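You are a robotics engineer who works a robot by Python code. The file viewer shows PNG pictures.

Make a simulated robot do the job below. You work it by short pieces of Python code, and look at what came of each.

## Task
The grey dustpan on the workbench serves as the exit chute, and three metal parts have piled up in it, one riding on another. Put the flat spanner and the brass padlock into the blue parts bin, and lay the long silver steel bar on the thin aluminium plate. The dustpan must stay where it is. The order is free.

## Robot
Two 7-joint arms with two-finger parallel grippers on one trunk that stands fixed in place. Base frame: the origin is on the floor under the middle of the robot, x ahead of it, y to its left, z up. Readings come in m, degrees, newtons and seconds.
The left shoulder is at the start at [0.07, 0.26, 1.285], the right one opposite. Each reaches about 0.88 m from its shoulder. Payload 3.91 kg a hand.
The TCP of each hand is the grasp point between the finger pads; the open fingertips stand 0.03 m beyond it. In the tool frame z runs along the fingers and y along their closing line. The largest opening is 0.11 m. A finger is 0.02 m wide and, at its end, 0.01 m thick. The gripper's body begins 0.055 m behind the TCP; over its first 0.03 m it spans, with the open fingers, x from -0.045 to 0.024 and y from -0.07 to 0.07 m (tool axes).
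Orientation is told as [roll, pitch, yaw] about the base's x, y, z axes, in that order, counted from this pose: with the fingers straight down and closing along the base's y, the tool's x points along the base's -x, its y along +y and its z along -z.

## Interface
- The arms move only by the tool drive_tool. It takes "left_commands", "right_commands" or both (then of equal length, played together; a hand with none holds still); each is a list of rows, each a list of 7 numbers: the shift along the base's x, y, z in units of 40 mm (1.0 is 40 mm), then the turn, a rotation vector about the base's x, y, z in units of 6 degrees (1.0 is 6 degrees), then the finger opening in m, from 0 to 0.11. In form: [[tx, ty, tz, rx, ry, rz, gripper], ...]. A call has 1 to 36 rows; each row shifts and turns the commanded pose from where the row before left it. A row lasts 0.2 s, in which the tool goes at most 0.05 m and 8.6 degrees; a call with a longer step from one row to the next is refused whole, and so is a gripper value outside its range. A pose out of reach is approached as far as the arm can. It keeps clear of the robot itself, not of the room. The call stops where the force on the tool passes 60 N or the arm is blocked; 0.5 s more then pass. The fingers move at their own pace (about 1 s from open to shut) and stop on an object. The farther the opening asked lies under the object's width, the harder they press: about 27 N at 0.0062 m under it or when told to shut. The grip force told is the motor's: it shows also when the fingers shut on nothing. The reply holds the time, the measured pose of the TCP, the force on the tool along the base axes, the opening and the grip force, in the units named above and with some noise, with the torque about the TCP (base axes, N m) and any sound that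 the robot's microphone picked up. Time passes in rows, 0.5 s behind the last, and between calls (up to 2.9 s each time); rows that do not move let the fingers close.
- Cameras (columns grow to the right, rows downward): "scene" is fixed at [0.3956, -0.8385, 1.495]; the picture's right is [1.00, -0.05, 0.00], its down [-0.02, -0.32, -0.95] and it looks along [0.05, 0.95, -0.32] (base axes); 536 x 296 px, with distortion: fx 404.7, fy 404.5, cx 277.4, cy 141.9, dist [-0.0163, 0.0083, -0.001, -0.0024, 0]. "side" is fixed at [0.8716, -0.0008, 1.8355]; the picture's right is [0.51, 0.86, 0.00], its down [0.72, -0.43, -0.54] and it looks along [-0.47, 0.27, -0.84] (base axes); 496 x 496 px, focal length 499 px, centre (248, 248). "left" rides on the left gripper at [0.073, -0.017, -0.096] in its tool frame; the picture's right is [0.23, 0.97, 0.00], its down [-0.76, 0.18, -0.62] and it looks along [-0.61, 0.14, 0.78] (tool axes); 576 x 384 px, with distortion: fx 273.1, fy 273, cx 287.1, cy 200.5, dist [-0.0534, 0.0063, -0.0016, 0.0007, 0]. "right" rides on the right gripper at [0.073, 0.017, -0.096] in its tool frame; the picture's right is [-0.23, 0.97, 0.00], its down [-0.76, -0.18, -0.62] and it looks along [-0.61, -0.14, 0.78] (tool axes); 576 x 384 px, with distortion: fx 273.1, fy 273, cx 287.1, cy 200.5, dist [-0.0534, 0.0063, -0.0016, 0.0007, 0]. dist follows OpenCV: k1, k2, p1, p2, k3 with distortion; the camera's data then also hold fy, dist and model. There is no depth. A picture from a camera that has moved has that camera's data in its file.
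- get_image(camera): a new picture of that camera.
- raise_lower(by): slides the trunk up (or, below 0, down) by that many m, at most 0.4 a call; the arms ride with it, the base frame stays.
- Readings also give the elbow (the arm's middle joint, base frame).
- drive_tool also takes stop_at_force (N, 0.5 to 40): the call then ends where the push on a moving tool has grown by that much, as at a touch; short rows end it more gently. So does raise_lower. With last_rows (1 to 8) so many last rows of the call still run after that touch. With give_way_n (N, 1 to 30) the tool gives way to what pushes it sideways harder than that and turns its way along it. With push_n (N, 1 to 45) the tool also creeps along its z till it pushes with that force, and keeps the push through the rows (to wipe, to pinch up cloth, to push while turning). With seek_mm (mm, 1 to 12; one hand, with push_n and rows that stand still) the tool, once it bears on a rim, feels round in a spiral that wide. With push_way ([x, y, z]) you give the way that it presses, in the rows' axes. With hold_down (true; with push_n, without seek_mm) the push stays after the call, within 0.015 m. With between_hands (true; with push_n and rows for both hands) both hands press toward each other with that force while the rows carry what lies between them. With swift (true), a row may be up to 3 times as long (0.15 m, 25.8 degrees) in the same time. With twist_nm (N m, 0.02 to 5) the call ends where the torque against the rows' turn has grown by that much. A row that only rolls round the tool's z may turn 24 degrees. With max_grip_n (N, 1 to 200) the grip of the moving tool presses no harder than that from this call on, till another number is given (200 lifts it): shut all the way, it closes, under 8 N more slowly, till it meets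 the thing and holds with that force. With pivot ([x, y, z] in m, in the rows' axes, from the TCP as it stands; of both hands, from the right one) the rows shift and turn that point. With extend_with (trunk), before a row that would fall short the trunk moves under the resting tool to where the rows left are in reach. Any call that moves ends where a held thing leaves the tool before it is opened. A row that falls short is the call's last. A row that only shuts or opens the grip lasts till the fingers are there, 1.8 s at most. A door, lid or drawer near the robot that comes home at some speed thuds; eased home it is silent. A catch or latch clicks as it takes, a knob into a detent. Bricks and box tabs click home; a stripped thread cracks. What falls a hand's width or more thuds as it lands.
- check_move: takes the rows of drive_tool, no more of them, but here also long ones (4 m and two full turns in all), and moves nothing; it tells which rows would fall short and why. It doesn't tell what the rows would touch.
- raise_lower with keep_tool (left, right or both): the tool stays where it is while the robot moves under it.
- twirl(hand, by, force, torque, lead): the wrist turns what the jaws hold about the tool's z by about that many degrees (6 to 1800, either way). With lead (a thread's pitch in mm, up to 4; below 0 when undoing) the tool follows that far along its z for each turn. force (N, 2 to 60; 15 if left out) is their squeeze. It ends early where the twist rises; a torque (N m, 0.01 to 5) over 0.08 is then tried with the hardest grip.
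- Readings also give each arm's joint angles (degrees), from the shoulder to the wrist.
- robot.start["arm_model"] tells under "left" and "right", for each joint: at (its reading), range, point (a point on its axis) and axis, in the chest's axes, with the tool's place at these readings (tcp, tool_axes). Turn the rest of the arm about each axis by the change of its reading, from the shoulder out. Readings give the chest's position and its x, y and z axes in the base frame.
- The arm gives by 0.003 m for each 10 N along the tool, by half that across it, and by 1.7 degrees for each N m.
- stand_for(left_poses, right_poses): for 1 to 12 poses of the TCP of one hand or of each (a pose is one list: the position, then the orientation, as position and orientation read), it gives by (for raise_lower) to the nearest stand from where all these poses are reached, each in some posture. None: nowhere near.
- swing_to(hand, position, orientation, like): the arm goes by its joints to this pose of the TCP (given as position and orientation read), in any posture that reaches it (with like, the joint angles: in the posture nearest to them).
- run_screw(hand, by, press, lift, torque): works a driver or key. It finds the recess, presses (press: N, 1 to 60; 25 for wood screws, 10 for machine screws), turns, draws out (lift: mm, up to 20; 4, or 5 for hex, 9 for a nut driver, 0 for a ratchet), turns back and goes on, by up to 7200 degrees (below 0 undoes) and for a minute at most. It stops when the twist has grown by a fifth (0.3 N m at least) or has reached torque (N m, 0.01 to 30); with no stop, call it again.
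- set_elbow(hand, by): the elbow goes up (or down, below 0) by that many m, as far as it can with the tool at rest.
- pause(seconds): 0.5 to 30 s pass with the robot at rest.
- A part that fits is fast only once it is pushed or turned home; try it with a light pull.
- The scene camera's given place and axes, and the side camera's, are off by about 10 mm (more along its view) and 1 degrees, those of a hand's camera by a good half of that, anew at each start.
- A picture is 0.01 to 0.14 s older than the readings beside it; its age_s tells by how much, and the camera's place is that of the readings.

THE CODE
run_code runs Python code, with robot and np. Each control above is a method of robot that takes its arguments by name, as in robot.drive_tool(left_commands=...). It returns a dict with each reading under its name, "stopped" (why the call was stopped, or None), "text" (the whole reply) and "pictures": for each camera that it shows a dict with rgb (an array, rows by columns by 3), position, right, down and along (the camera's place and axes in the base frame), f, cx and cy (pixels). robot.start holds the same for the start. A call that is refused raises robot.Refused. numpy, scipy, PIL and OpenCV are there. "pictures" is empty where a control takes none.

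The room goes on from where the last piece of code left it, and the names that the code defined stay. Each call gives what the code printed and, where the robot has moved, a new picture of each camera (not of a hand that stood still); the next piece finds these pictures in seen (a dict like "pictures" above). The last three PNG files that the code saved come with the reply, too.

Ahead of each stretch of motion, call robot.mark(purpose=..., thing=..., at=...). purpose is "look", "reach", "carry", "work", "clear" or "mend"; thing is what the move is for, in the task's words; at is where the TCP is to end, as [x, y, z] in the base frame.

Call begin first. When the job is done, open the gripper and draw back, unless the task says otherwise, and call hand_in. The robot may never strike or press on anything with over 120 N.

Request:
begin()

```text
The code runs in /workdir/runs/start0.
clock: 0.0
left_position: [0.3552, 0.4983, 1.2426]
left_orientation: [0.1, 0.0, 0.1]
left_contact_force: [-0.2, 0.2, 1.0]
left_moment: [-0.01, -0.03, -0.03]
left_width: 0.1101
left_finger_force: 0.1
left_joint angles: [129.6, -6.1, 88.5, 117.9, 74.1, 37.0, 152.3]
left_elbow: [0.359, 0.2481, 1.5296]
right_position: [0.3856, 0.016, 1.3447]
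right_orientation: [0.0, 0.0, 0.0]
right_contact_force: [0.0, -0.4, -0.3]
right_moment: [-0.05, -0.02, 0.02]
right_width: 0.1099
right_finger_force: 0.0
right_joint angles: [147.2, -0.8, -101.4, 95.0, -70.0, 55.7, -169.7]
right_elbow: [0.2795, -0.2263, 1.5994]
trunk travel left (down, up): [-0.795, 0.145]
chest position: [0.0009, 0.0012, 1.2849]
chest axes: [[1.0, 0.0, -0.0001], [0.0, 1.0, -0.0001], [0.0001, 0.0001, 1.0]]
at 0 s; pictures: scene, right, left, side
```

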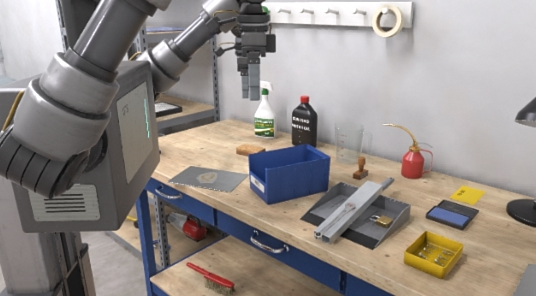

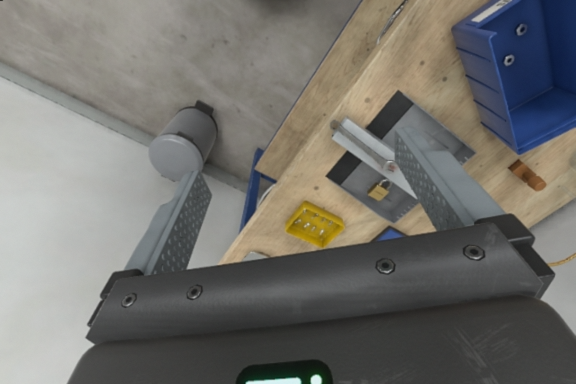

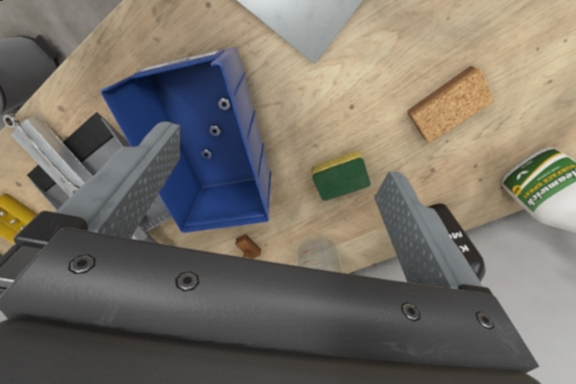

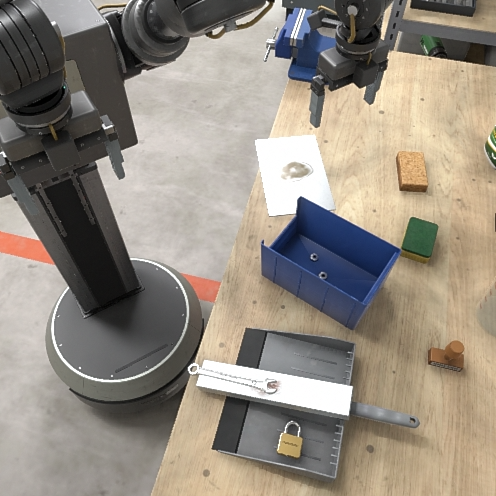

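```python
import cv2, json
from PIL import Image
S=robot.start
print([k for k in S.keys()])
for c,p in S['pictures'].items():
    print(c,{k:(v if k!='rgb' else v.shape) for k,v in p.items()})
print(S['arm_model'])
P0=S['pictures']
def crop(p,x0,y0,x1,y1,s,name):
    im=Image.fromarray(np.asarray(p['rgb']).astype(np.uint8)).crop((x0,y0,x1,y1)).resize((int((x1-x0)*s),int((y1-y0)*s)),Image.BICUBIC)
    im.save(name)
crop(P0['side'],170,310,430,490,5,'a.png')
crop(P0['scene'],290,160,430,260,9,'b.png')
crop(P0['right'],310,80,490,230,7,'c.png')
```

```text
['stopped', 'text', 'clock', 'left_position', 'left_orientation', 'left_contact_force', 'left_moment', 'left_width', 'left_finger_force', 'left_joint angles', 'left_elbow', 'right_position', 'right_orientation', 'right_contact_force', 'right_moment', 'right_width', 'right_finger_force', 'right_joint angles', 'right_elbow', 'trunk travel left (down, up)', 'chest position', 'chest axes', 'pictures', 'arm_model']
scene {'position': array([ 0.3956, -0.8385,  1.495 ]), 'right': array([ 0.9986, -0.0525,  0.    ]), 'down': array([-0.0168, -0.319 , -0.9476]), 'along': array([ 0.0497,  0.9463, -0.3195]), 'f': 404.7, 'cx': 277.4, 'cy': 141.9, 'fy': 404.5, 'dist': array([-0.0163,  0.0083, -0.001 , -0.0024,  0.    ]), 'model': 'radial', 'age_s': 0.049, 'rgb': (296, 536, 3)}
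right {'position': array([0.3125, 0.0332, 1.4403]), 'right': array([2.273e-01, 9.738e-01, 3.000e-04]), 'down': array([ 0.7614, -0.1779,  0.6234]), 'along': array([ 0.6071, -0.1415, -0.7819]), 'f': 273.1, 'cx': 287.1, 'cy': 200.5, 'fy': 273.0, 'dist': array([-0.0534,  0.0063, -0.0016,  0.0007,  0.    ]), 'model': 'radial', 'age_s': 0.031, 'rgb': (384, 576, 3)}
left {'position': array([0.2833, 0.4822, 1.3414]), 'right': array([-2.270e-01,  9.739e-01,  9.000e-04]), 'down': array([0.7621, 0.177 , 0.6228]), 'along': array([ 0.6063,  0.1421, -0.7824]), 'f': 273.1, 'cx': 287.1, 'cy': 200.5, 'fy': 273.0, 'dist': array([-0.0534,  0.0063, -0.0016,  0.0007,  0.    ]), 'model': 'radial', 'age_s': 0.037, 'rgb': (384, 576, 3)}
side {'position': array([ 8.7160e-01, -8.0000e-04,  1.8355e+00]), 'right': array([0.5086, 0.861 , 0.    ]), 'down': array([ 0.7246, -0.428 , -0.5401]), 'along': array([-0.4651,  0.2747, -0.8416]), 'f': 498.7, 'cx': 248.0, 'cy': 248.0, 'age_s': 0.037, 'rgb': (496, 496, 3)}
{'left': {'at': [129.63, -6.09, 88.46, 117.87, 74.12, 37.02, 152.31], 'range': [[-66.0, 170.0], [-23.0, 147.0], [-147.0, 147.0], [2.0, 144.0], [-84.0, 84.0], [-115.0, 115.0], [-172.0, 172.0]], 'point': [[0.0698, 0.1876, 0.0001], [0.0698, 0.26, 0.0001], [0.1567, 0.2479, 0.0721], [0.3616, 0.2506, 0.2429], [0.3137, 0.4776, 0.2109], [0.355, 0.4993, 0.149], [0.355, 0.4993, 0.094]], 'axis': [[0.0, -1.0, -0.0001], [-0.638, -0.0001, 0.7701], [-0.7657, 0.1061, -0.6344], [-0.6399, -0.0268, 0.768], [-0.7071, -0.3708, -0.6021], [-0.4645, 0.8856, 0.0001], [0.0, -0.0002, 1.0]], 'slides': [False, False, False, False, False, False, False], 'tcp': [0.355, 0.4993, -0.041], 'tool_axes': [[-1.0, 0.0003, 0.0], [0.0003, 1.0, 0.0002], [0.0, 0.0002, -1.0]]}, 'right': {'at': [147.17, -0.82, -101.45, 95.02, -69.96, 55.73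, -169.75], 'range': [[-66.0, 170.0], [-23.0, 147.0], [-147.0, 147.0], [2.0, 144.0], [-84.0, 84.0], [-115.0, 115.0], [-172.0, 172.0]], 'point': [[0.0698, -0.188, 0.0001], [0.0698, -0.2603, 0.0], [0.1313, -0.2587, 0.0954], [0.2799, -0.2246, 0.3143], [0.3228, 0.0048, 0.2953], [0.3859, 0.0163, 0.2516], [0.3859, 0.0163, 0.1966]], 'axis': [[0.0, -1.0, -0.0001], [0.8403, 0.0001, -0.5421], [0.542, 0.0142, 0.8402], [-0.8251, 0.1984, 0.529], [0.5539, 0.1, 0.8266], [-0.1784, 0.984, 0.0006], [0.0002, 0.0006, -1.0]], 'slides': [False, False, False, False, False, False, False], 'tcp': [0.3859, 0.0164, 0.0616], 'tool_axes': [[-1.0, -0.0004, -0.0002], [-0.0004, 1.0, 0.0006], [0.0002, 0.0006, -1.0]]}}
at 0 s; pictures: a.png, b.png, c.png
```

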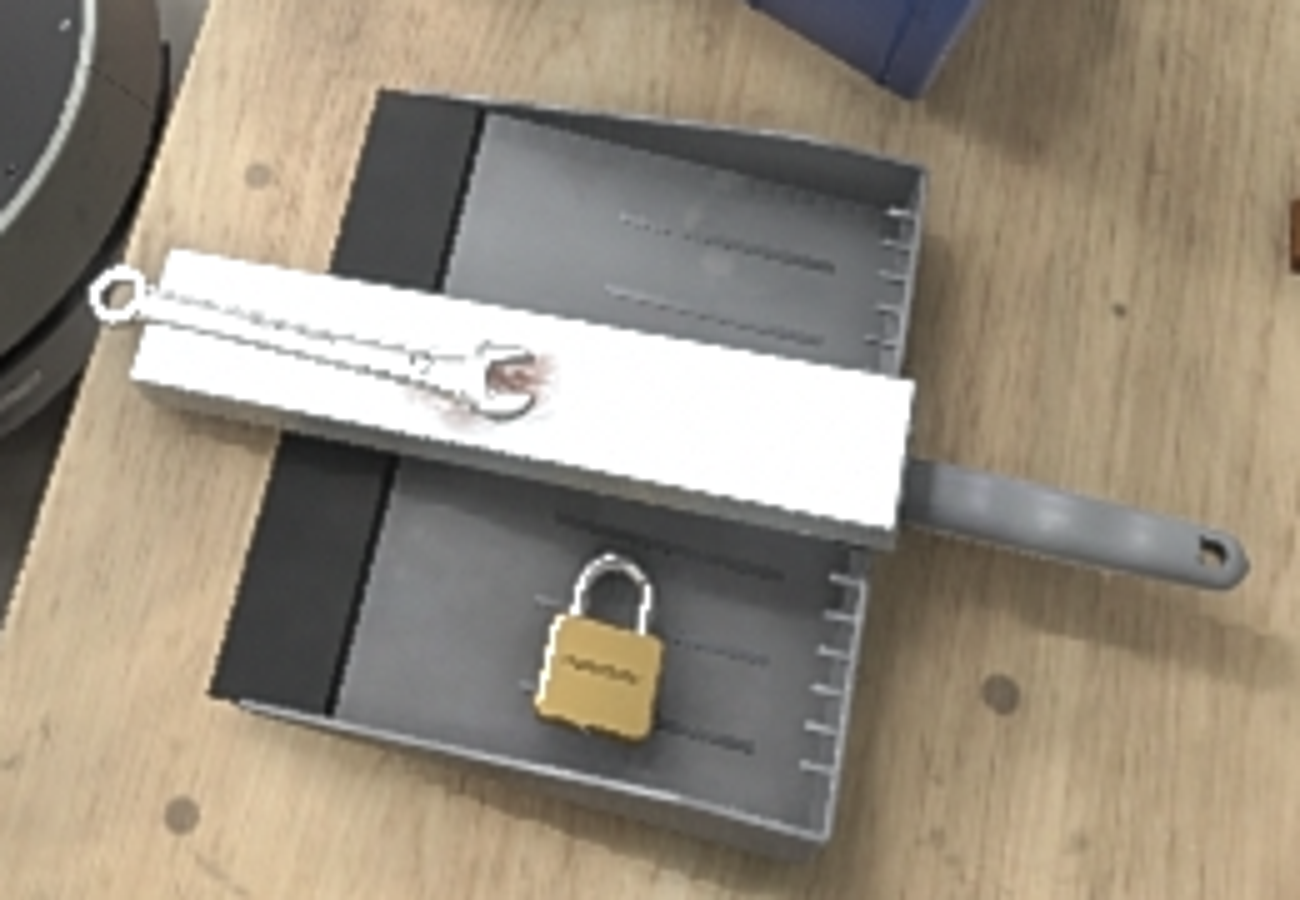

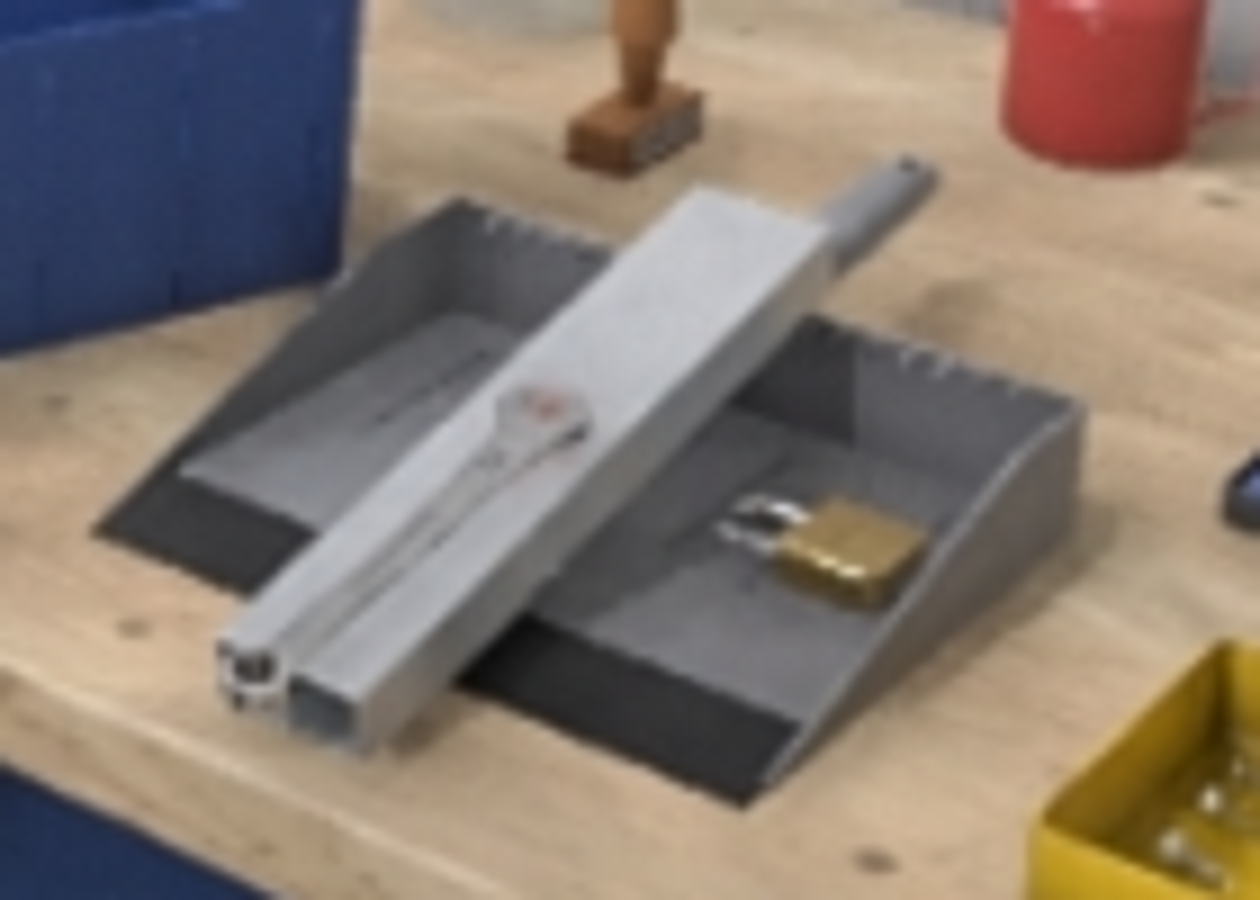

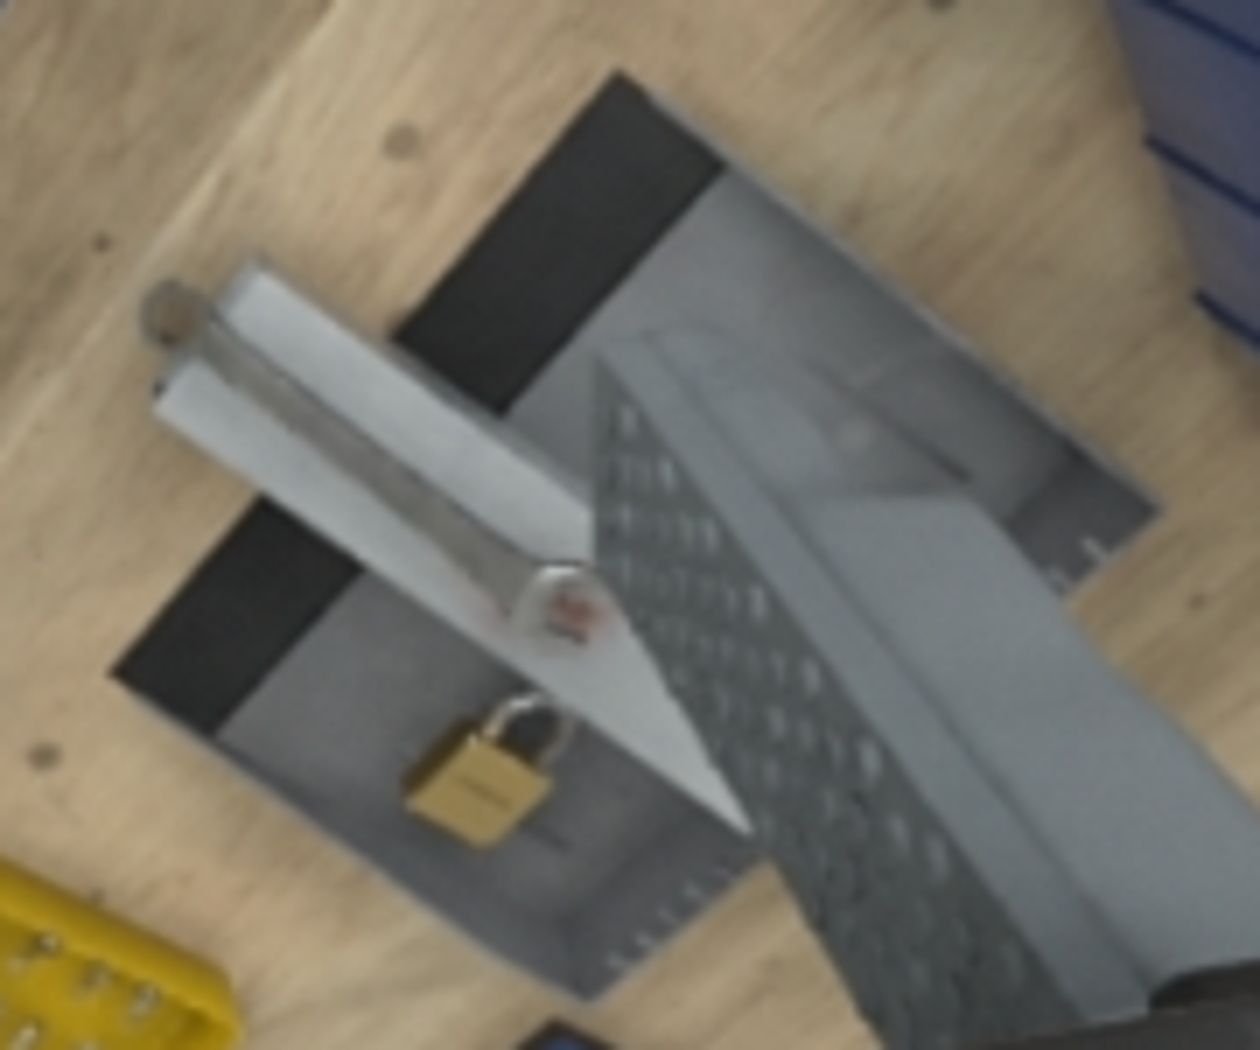

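```python
def avg(cam,n=8):
    ps=[robot.get_image(camera=cam)['pictures'][cam] for i in range(n)]
    p=dict(ps[0]); p['rgb']=np.mean([q['rgb'].astype(float) for q in ps],0)
    for k in ['position','right','down','along']:
        p[k]=np.mean([q[k] for q in ps],0)
    return p
A={c:avg(c) for c in ['scene','side','left','right']}
for c in A: print(c,A[c]['position'],A[c]['along'])
from PIL import ImageDraw
def crop(p,x0,y0,x1,y1,s,name,grid=10,pts=None,gamma=1.0):
    a=np.clip(np.asarray(p['rgb']),0,255)
    a=(255*(a/255)**gamma).astype(np.uint8)
    im=Image.fromarray(a).crop((x0,y0,x1,y1)).resize((int((x1-x0)*s),int((y1-y0)*s)),Image.BICUBIC)
    d=ImageDraw.Draw(im)
    if grid:
        for x in range((x0//grid+1)*grid,x1,grid):
            X=(x-x0+0.5)*s; d.line([(X,0),(X,8)],fill=(255,0,0)); d.text((X-8,9),str(x),fill=(255,0,0))
        for y in range((y0//grid+1)*grid,y1,grid):
            Y=(y-y0+0.5)*s; d.line([(0,Y),(8,Y)],fill=(255,0,0)); d.text((10,Y-5),str(y),fill=(255,0,0))
    if pts is not None:
        for (x,y) in pts:
            X=(x-x0+0.5)*s;Y=(y-y0+0.5)*s
            d.line([(X-5,Y),(X+5,Y)],fill=(255,0,255)); d.line([(X,Y-5),(X,Y+5)],fill=(255,0,255))
    im.save(name)
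crop(A['scene'],150,120,350,240,7,'a.png')
crop(A['side'],230,120,496,390,5,'b.png')
crop(A['left'],0,0,300,280,5,'c.png')
```

```text
scene [ 0.3956 -0.8385  1.495 ] [ 0.0497  0.9463 -0.3195]
side [ 8.7160e-01 -8.0000e-04  1.8355e+00] [-0.4651  0.2747 -0.8416]
left [0.2833 0.4822 1.3414] [ 0.6063  0.1421 -0.7824]
right [0.3125 0.0332 1.4403] [ 0.6071 -0.1415 -0.7819]
at 0 s; pictures: a.png, b.png, c.png
```

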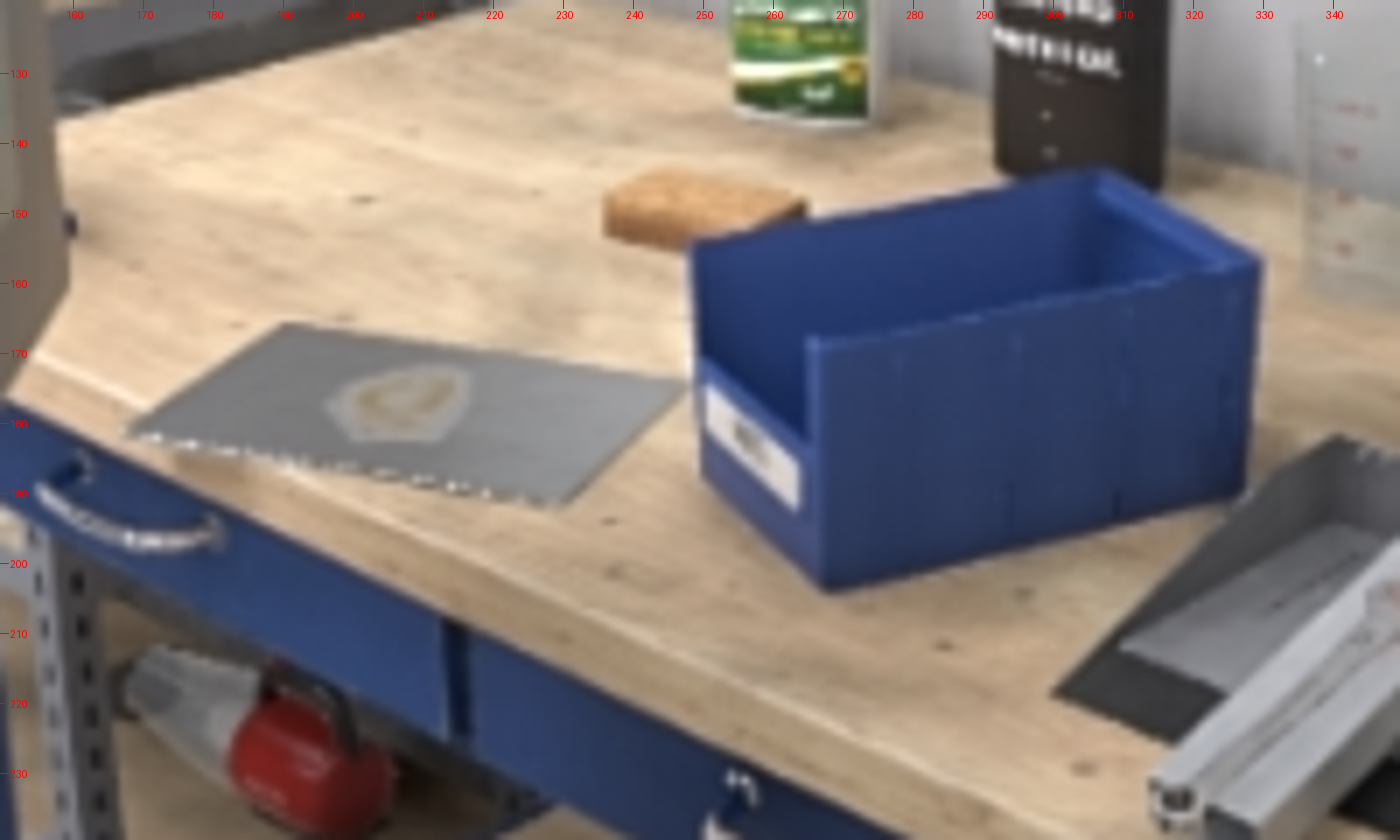

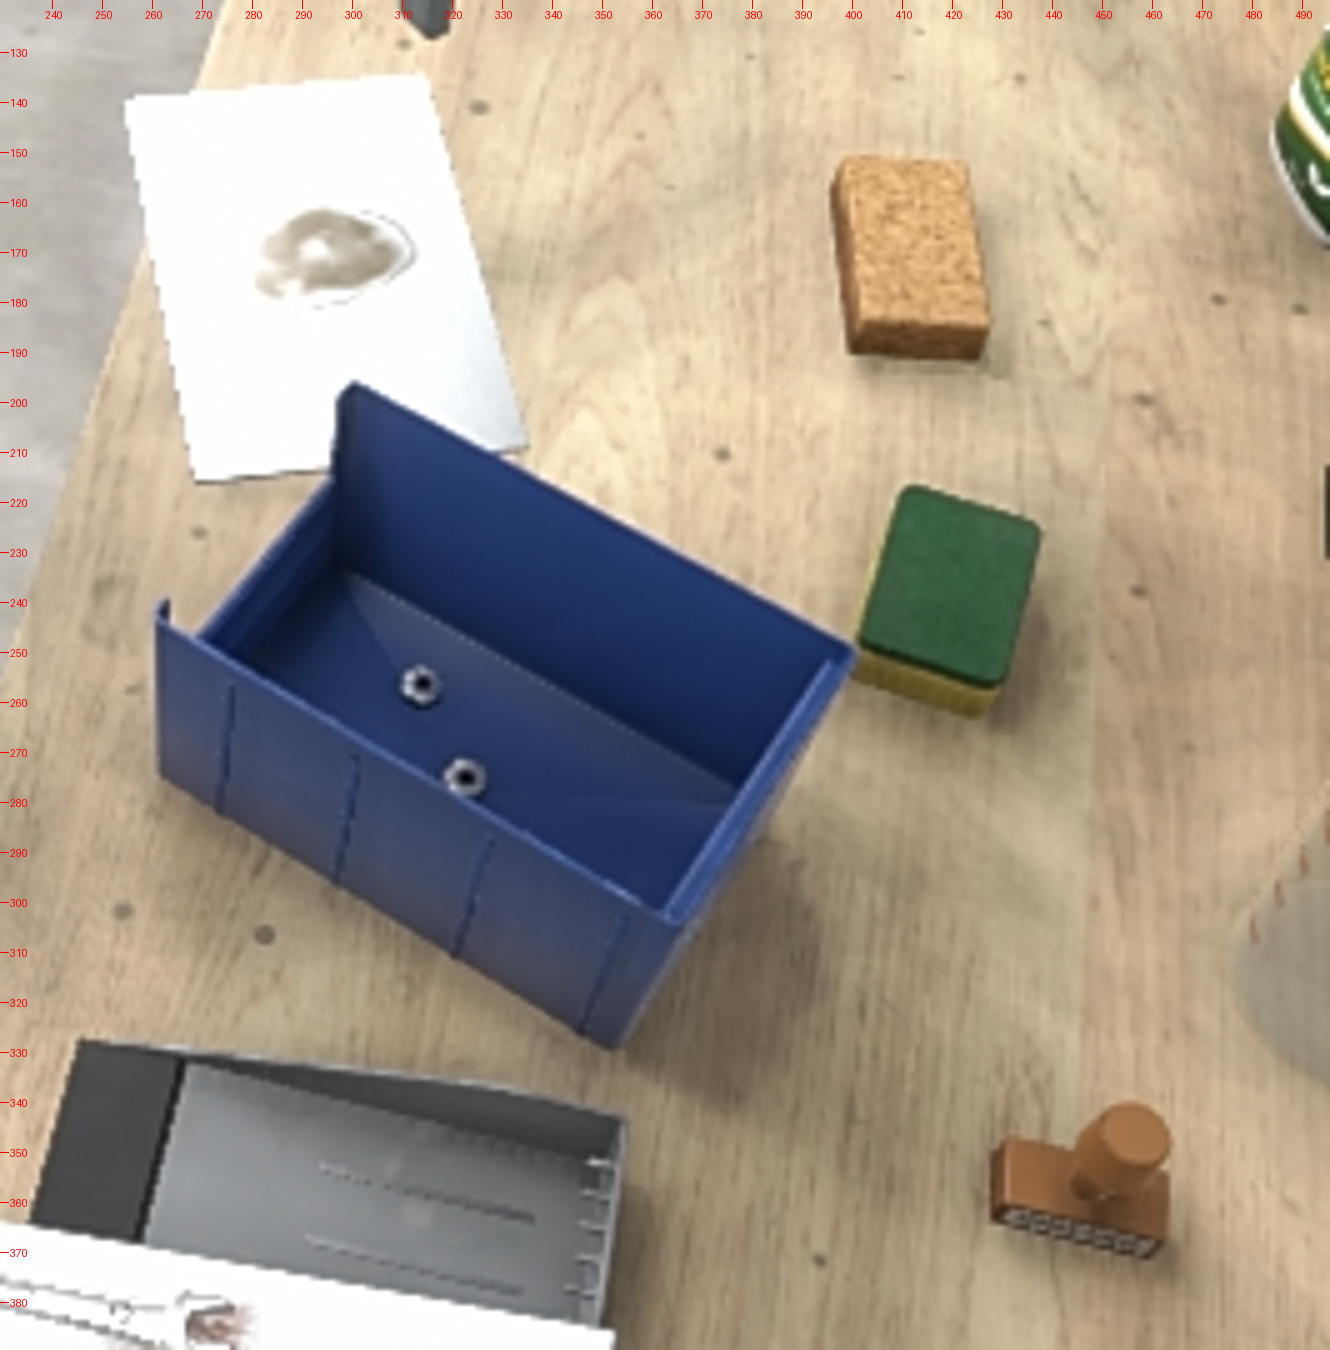

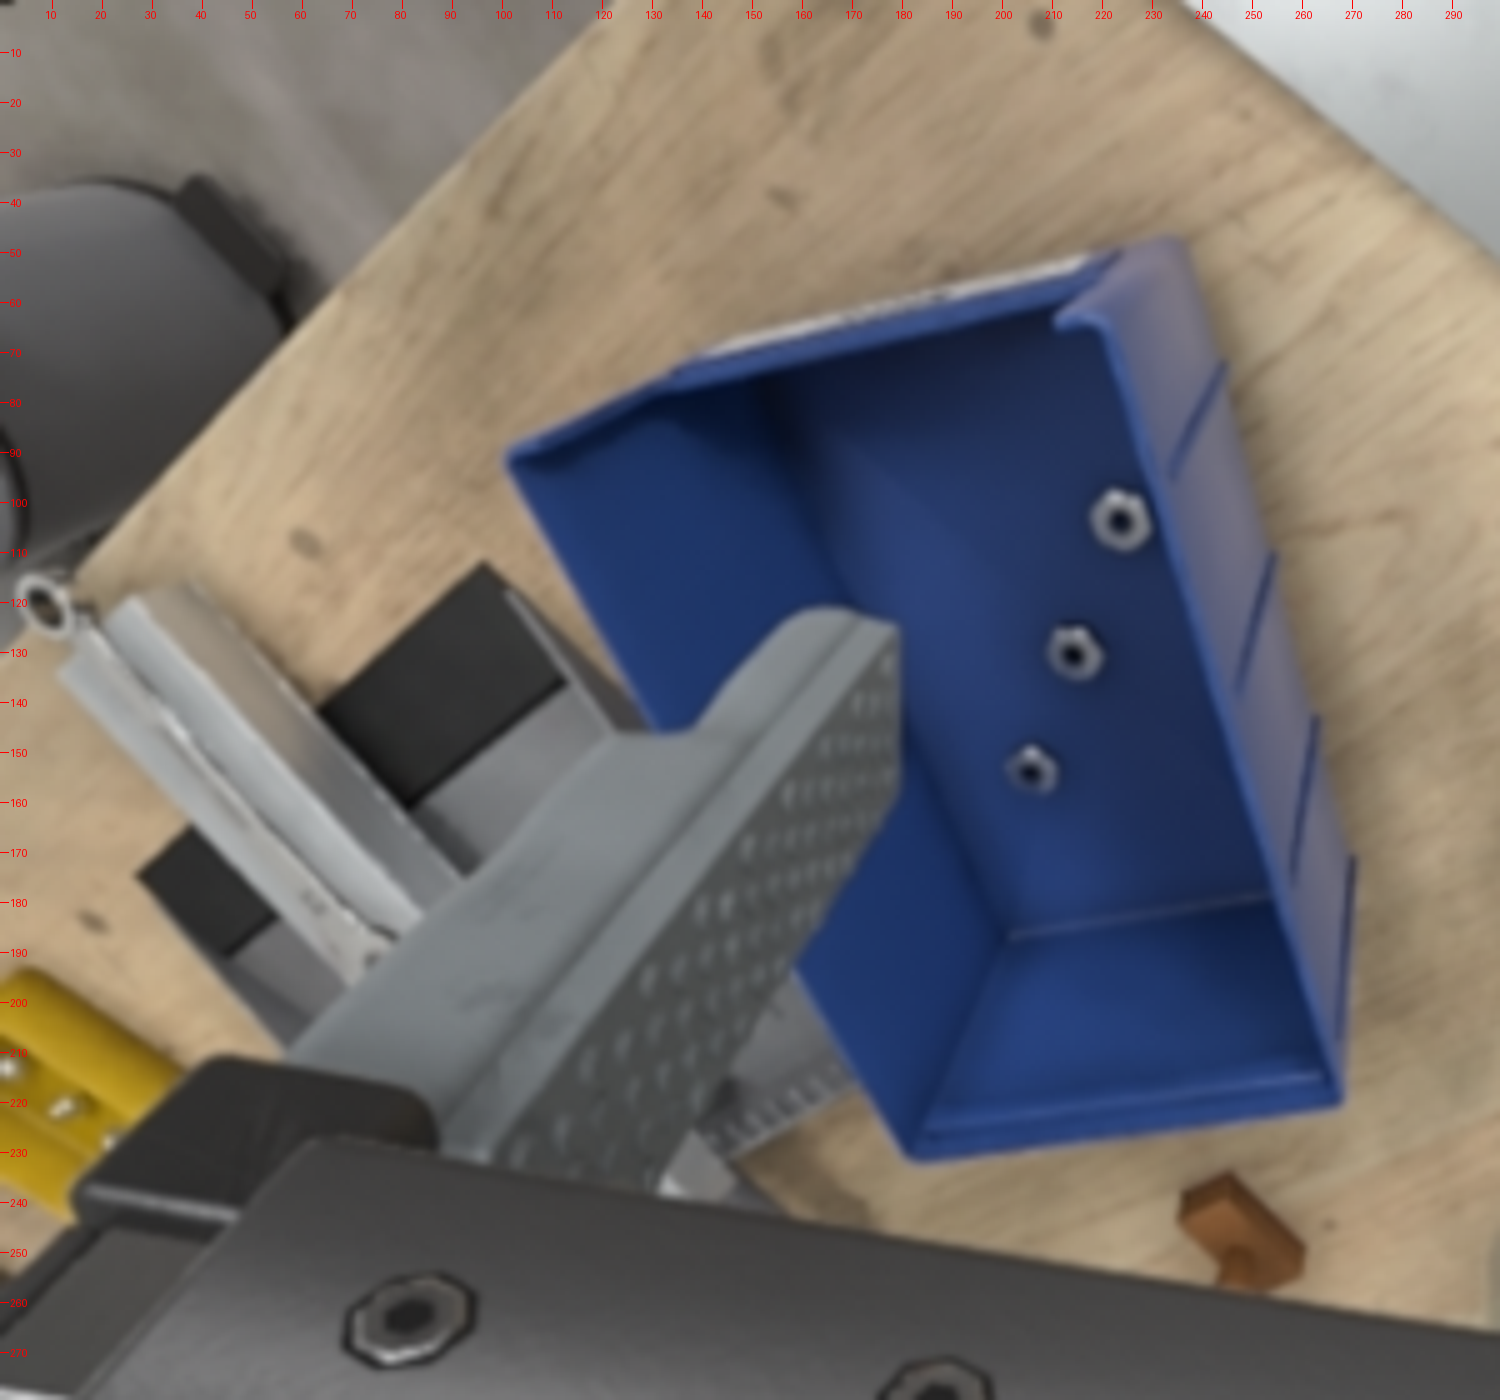

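```python
crop(A['right'],300,0,576,260,5,'a.png')
crop(A['left'],230,0,576,280,4,'b.png')
crop(A['scene'],290,165,470,285,8,'c.png')
```

```text
at 0 s; pictures: a.png, b.png, c.png
```

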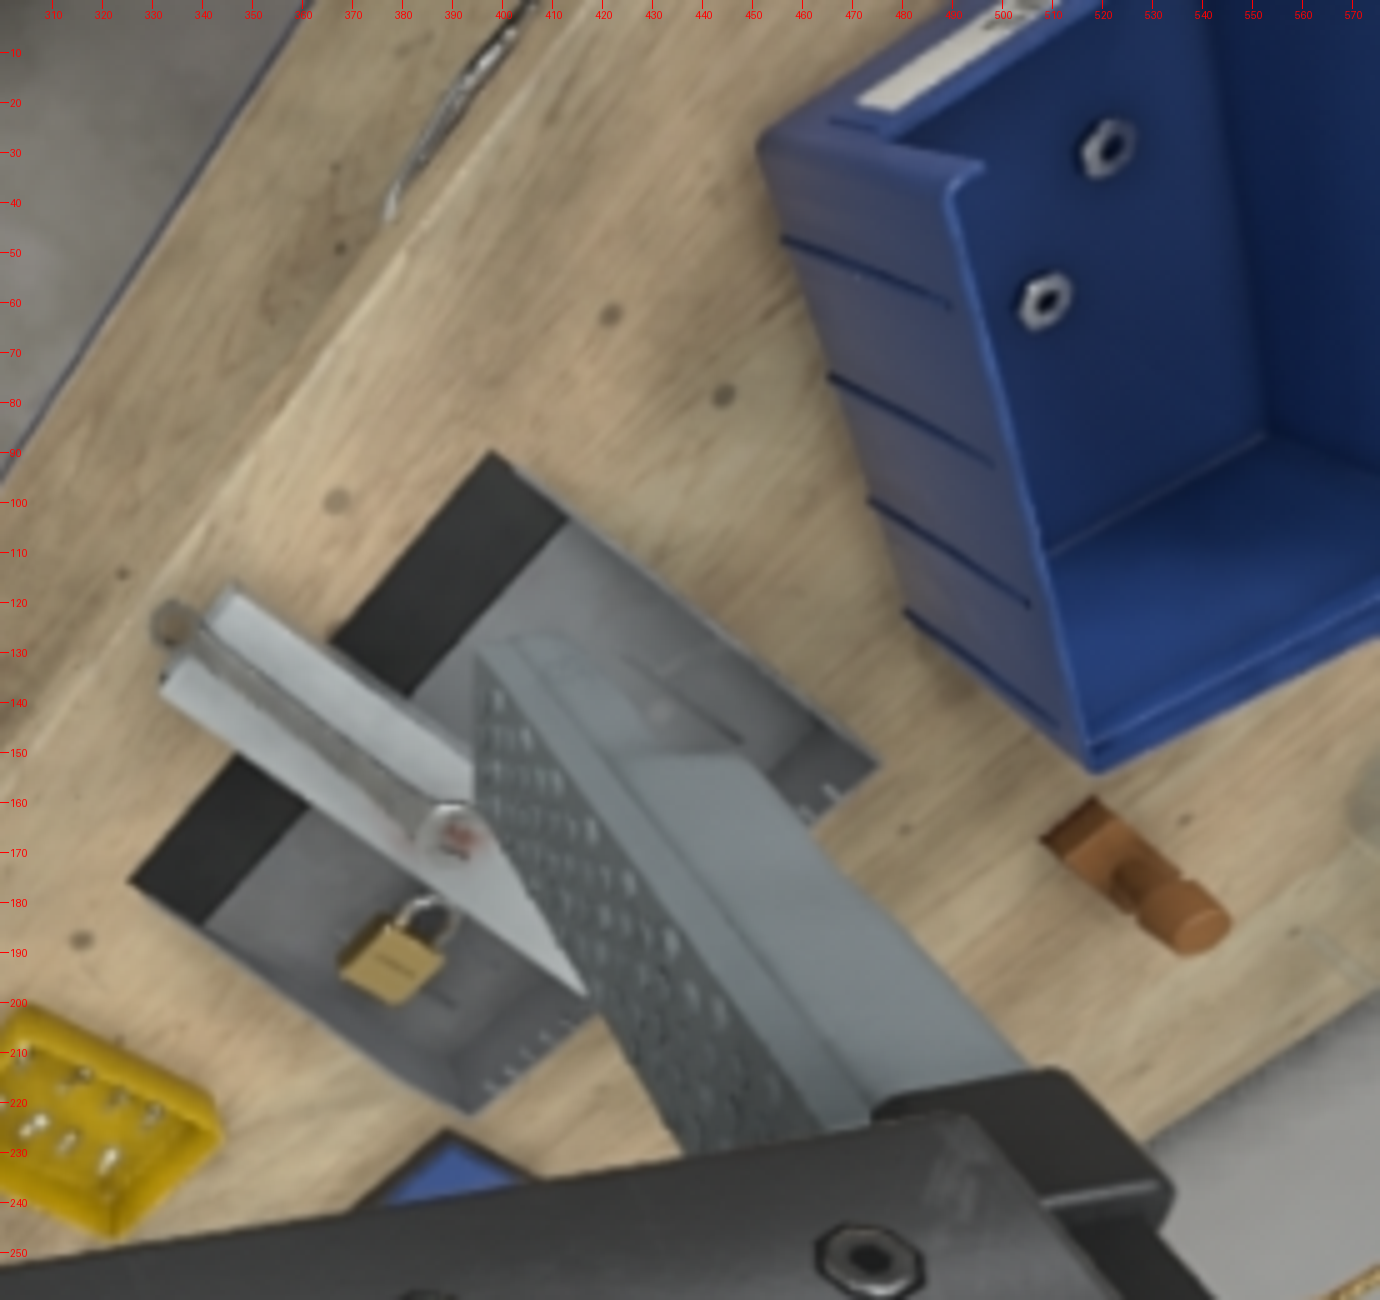

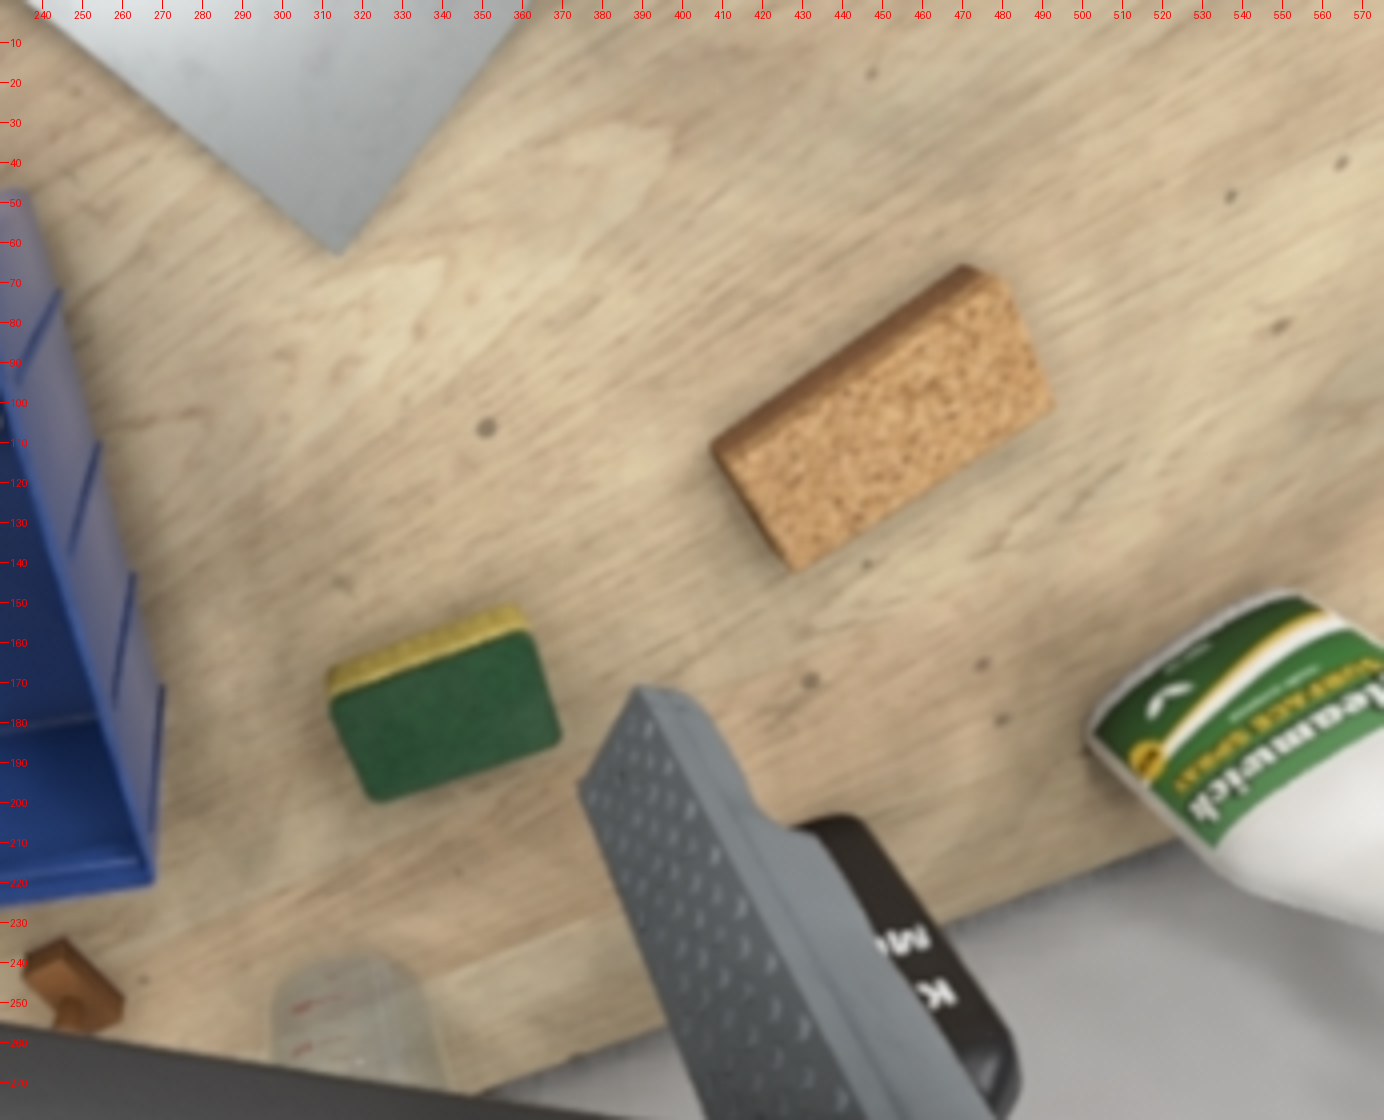

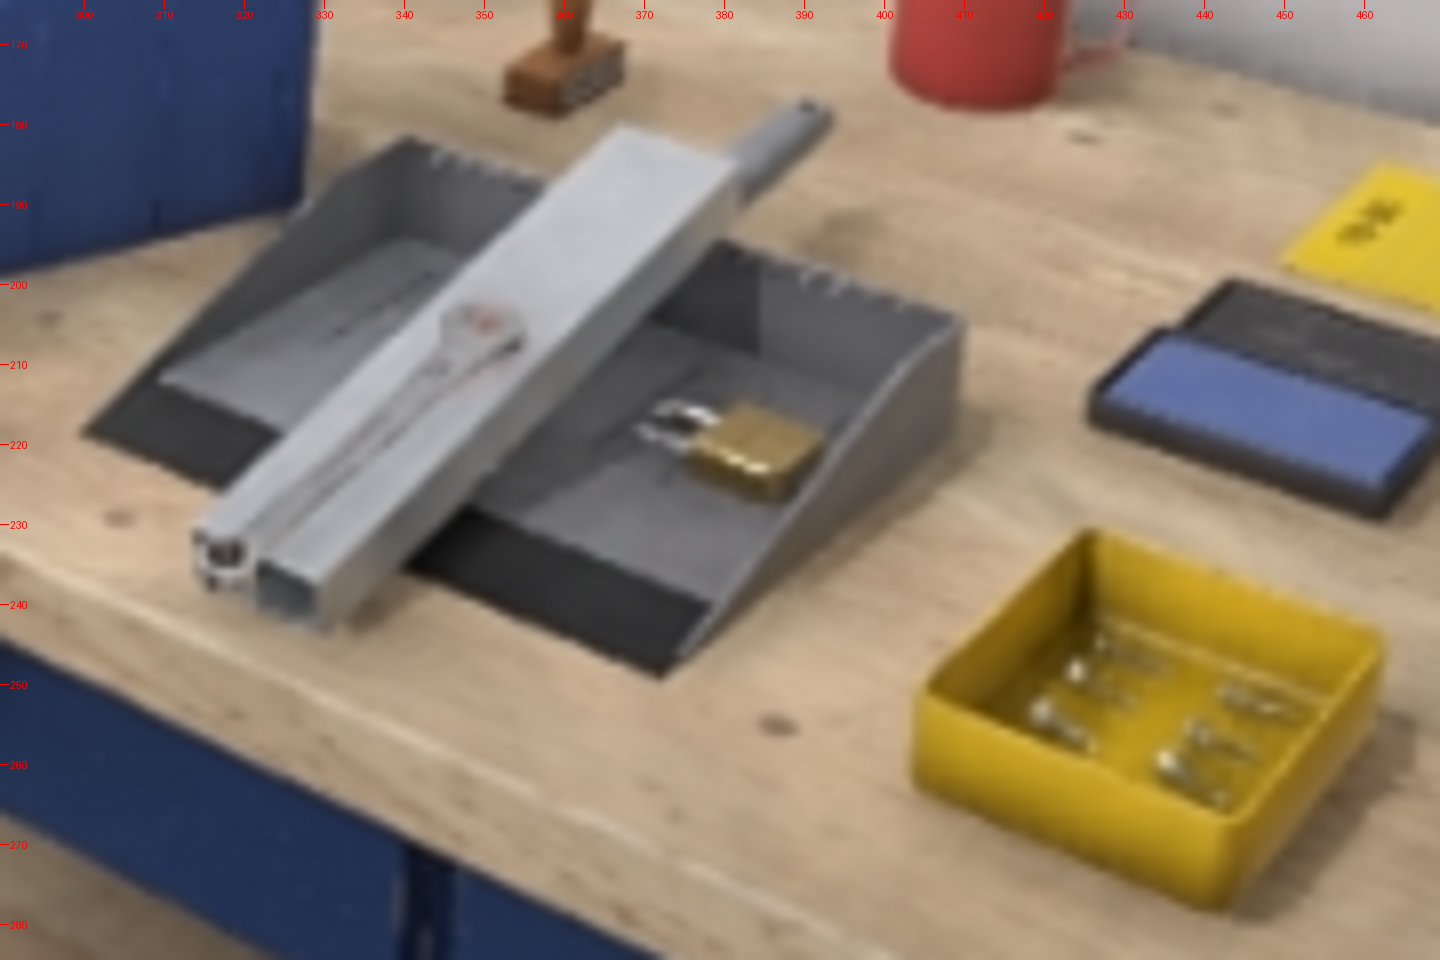

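```python
crop(A['side'],0,70,150,220,7,'a.png')
crop(A['side'],290,20,410,140,8,'b.png')
crop(A['scene'],210,10,300,110,10,'c.png')
```

```text
at 0 s; pictures: a.png, b.png, c.png
```

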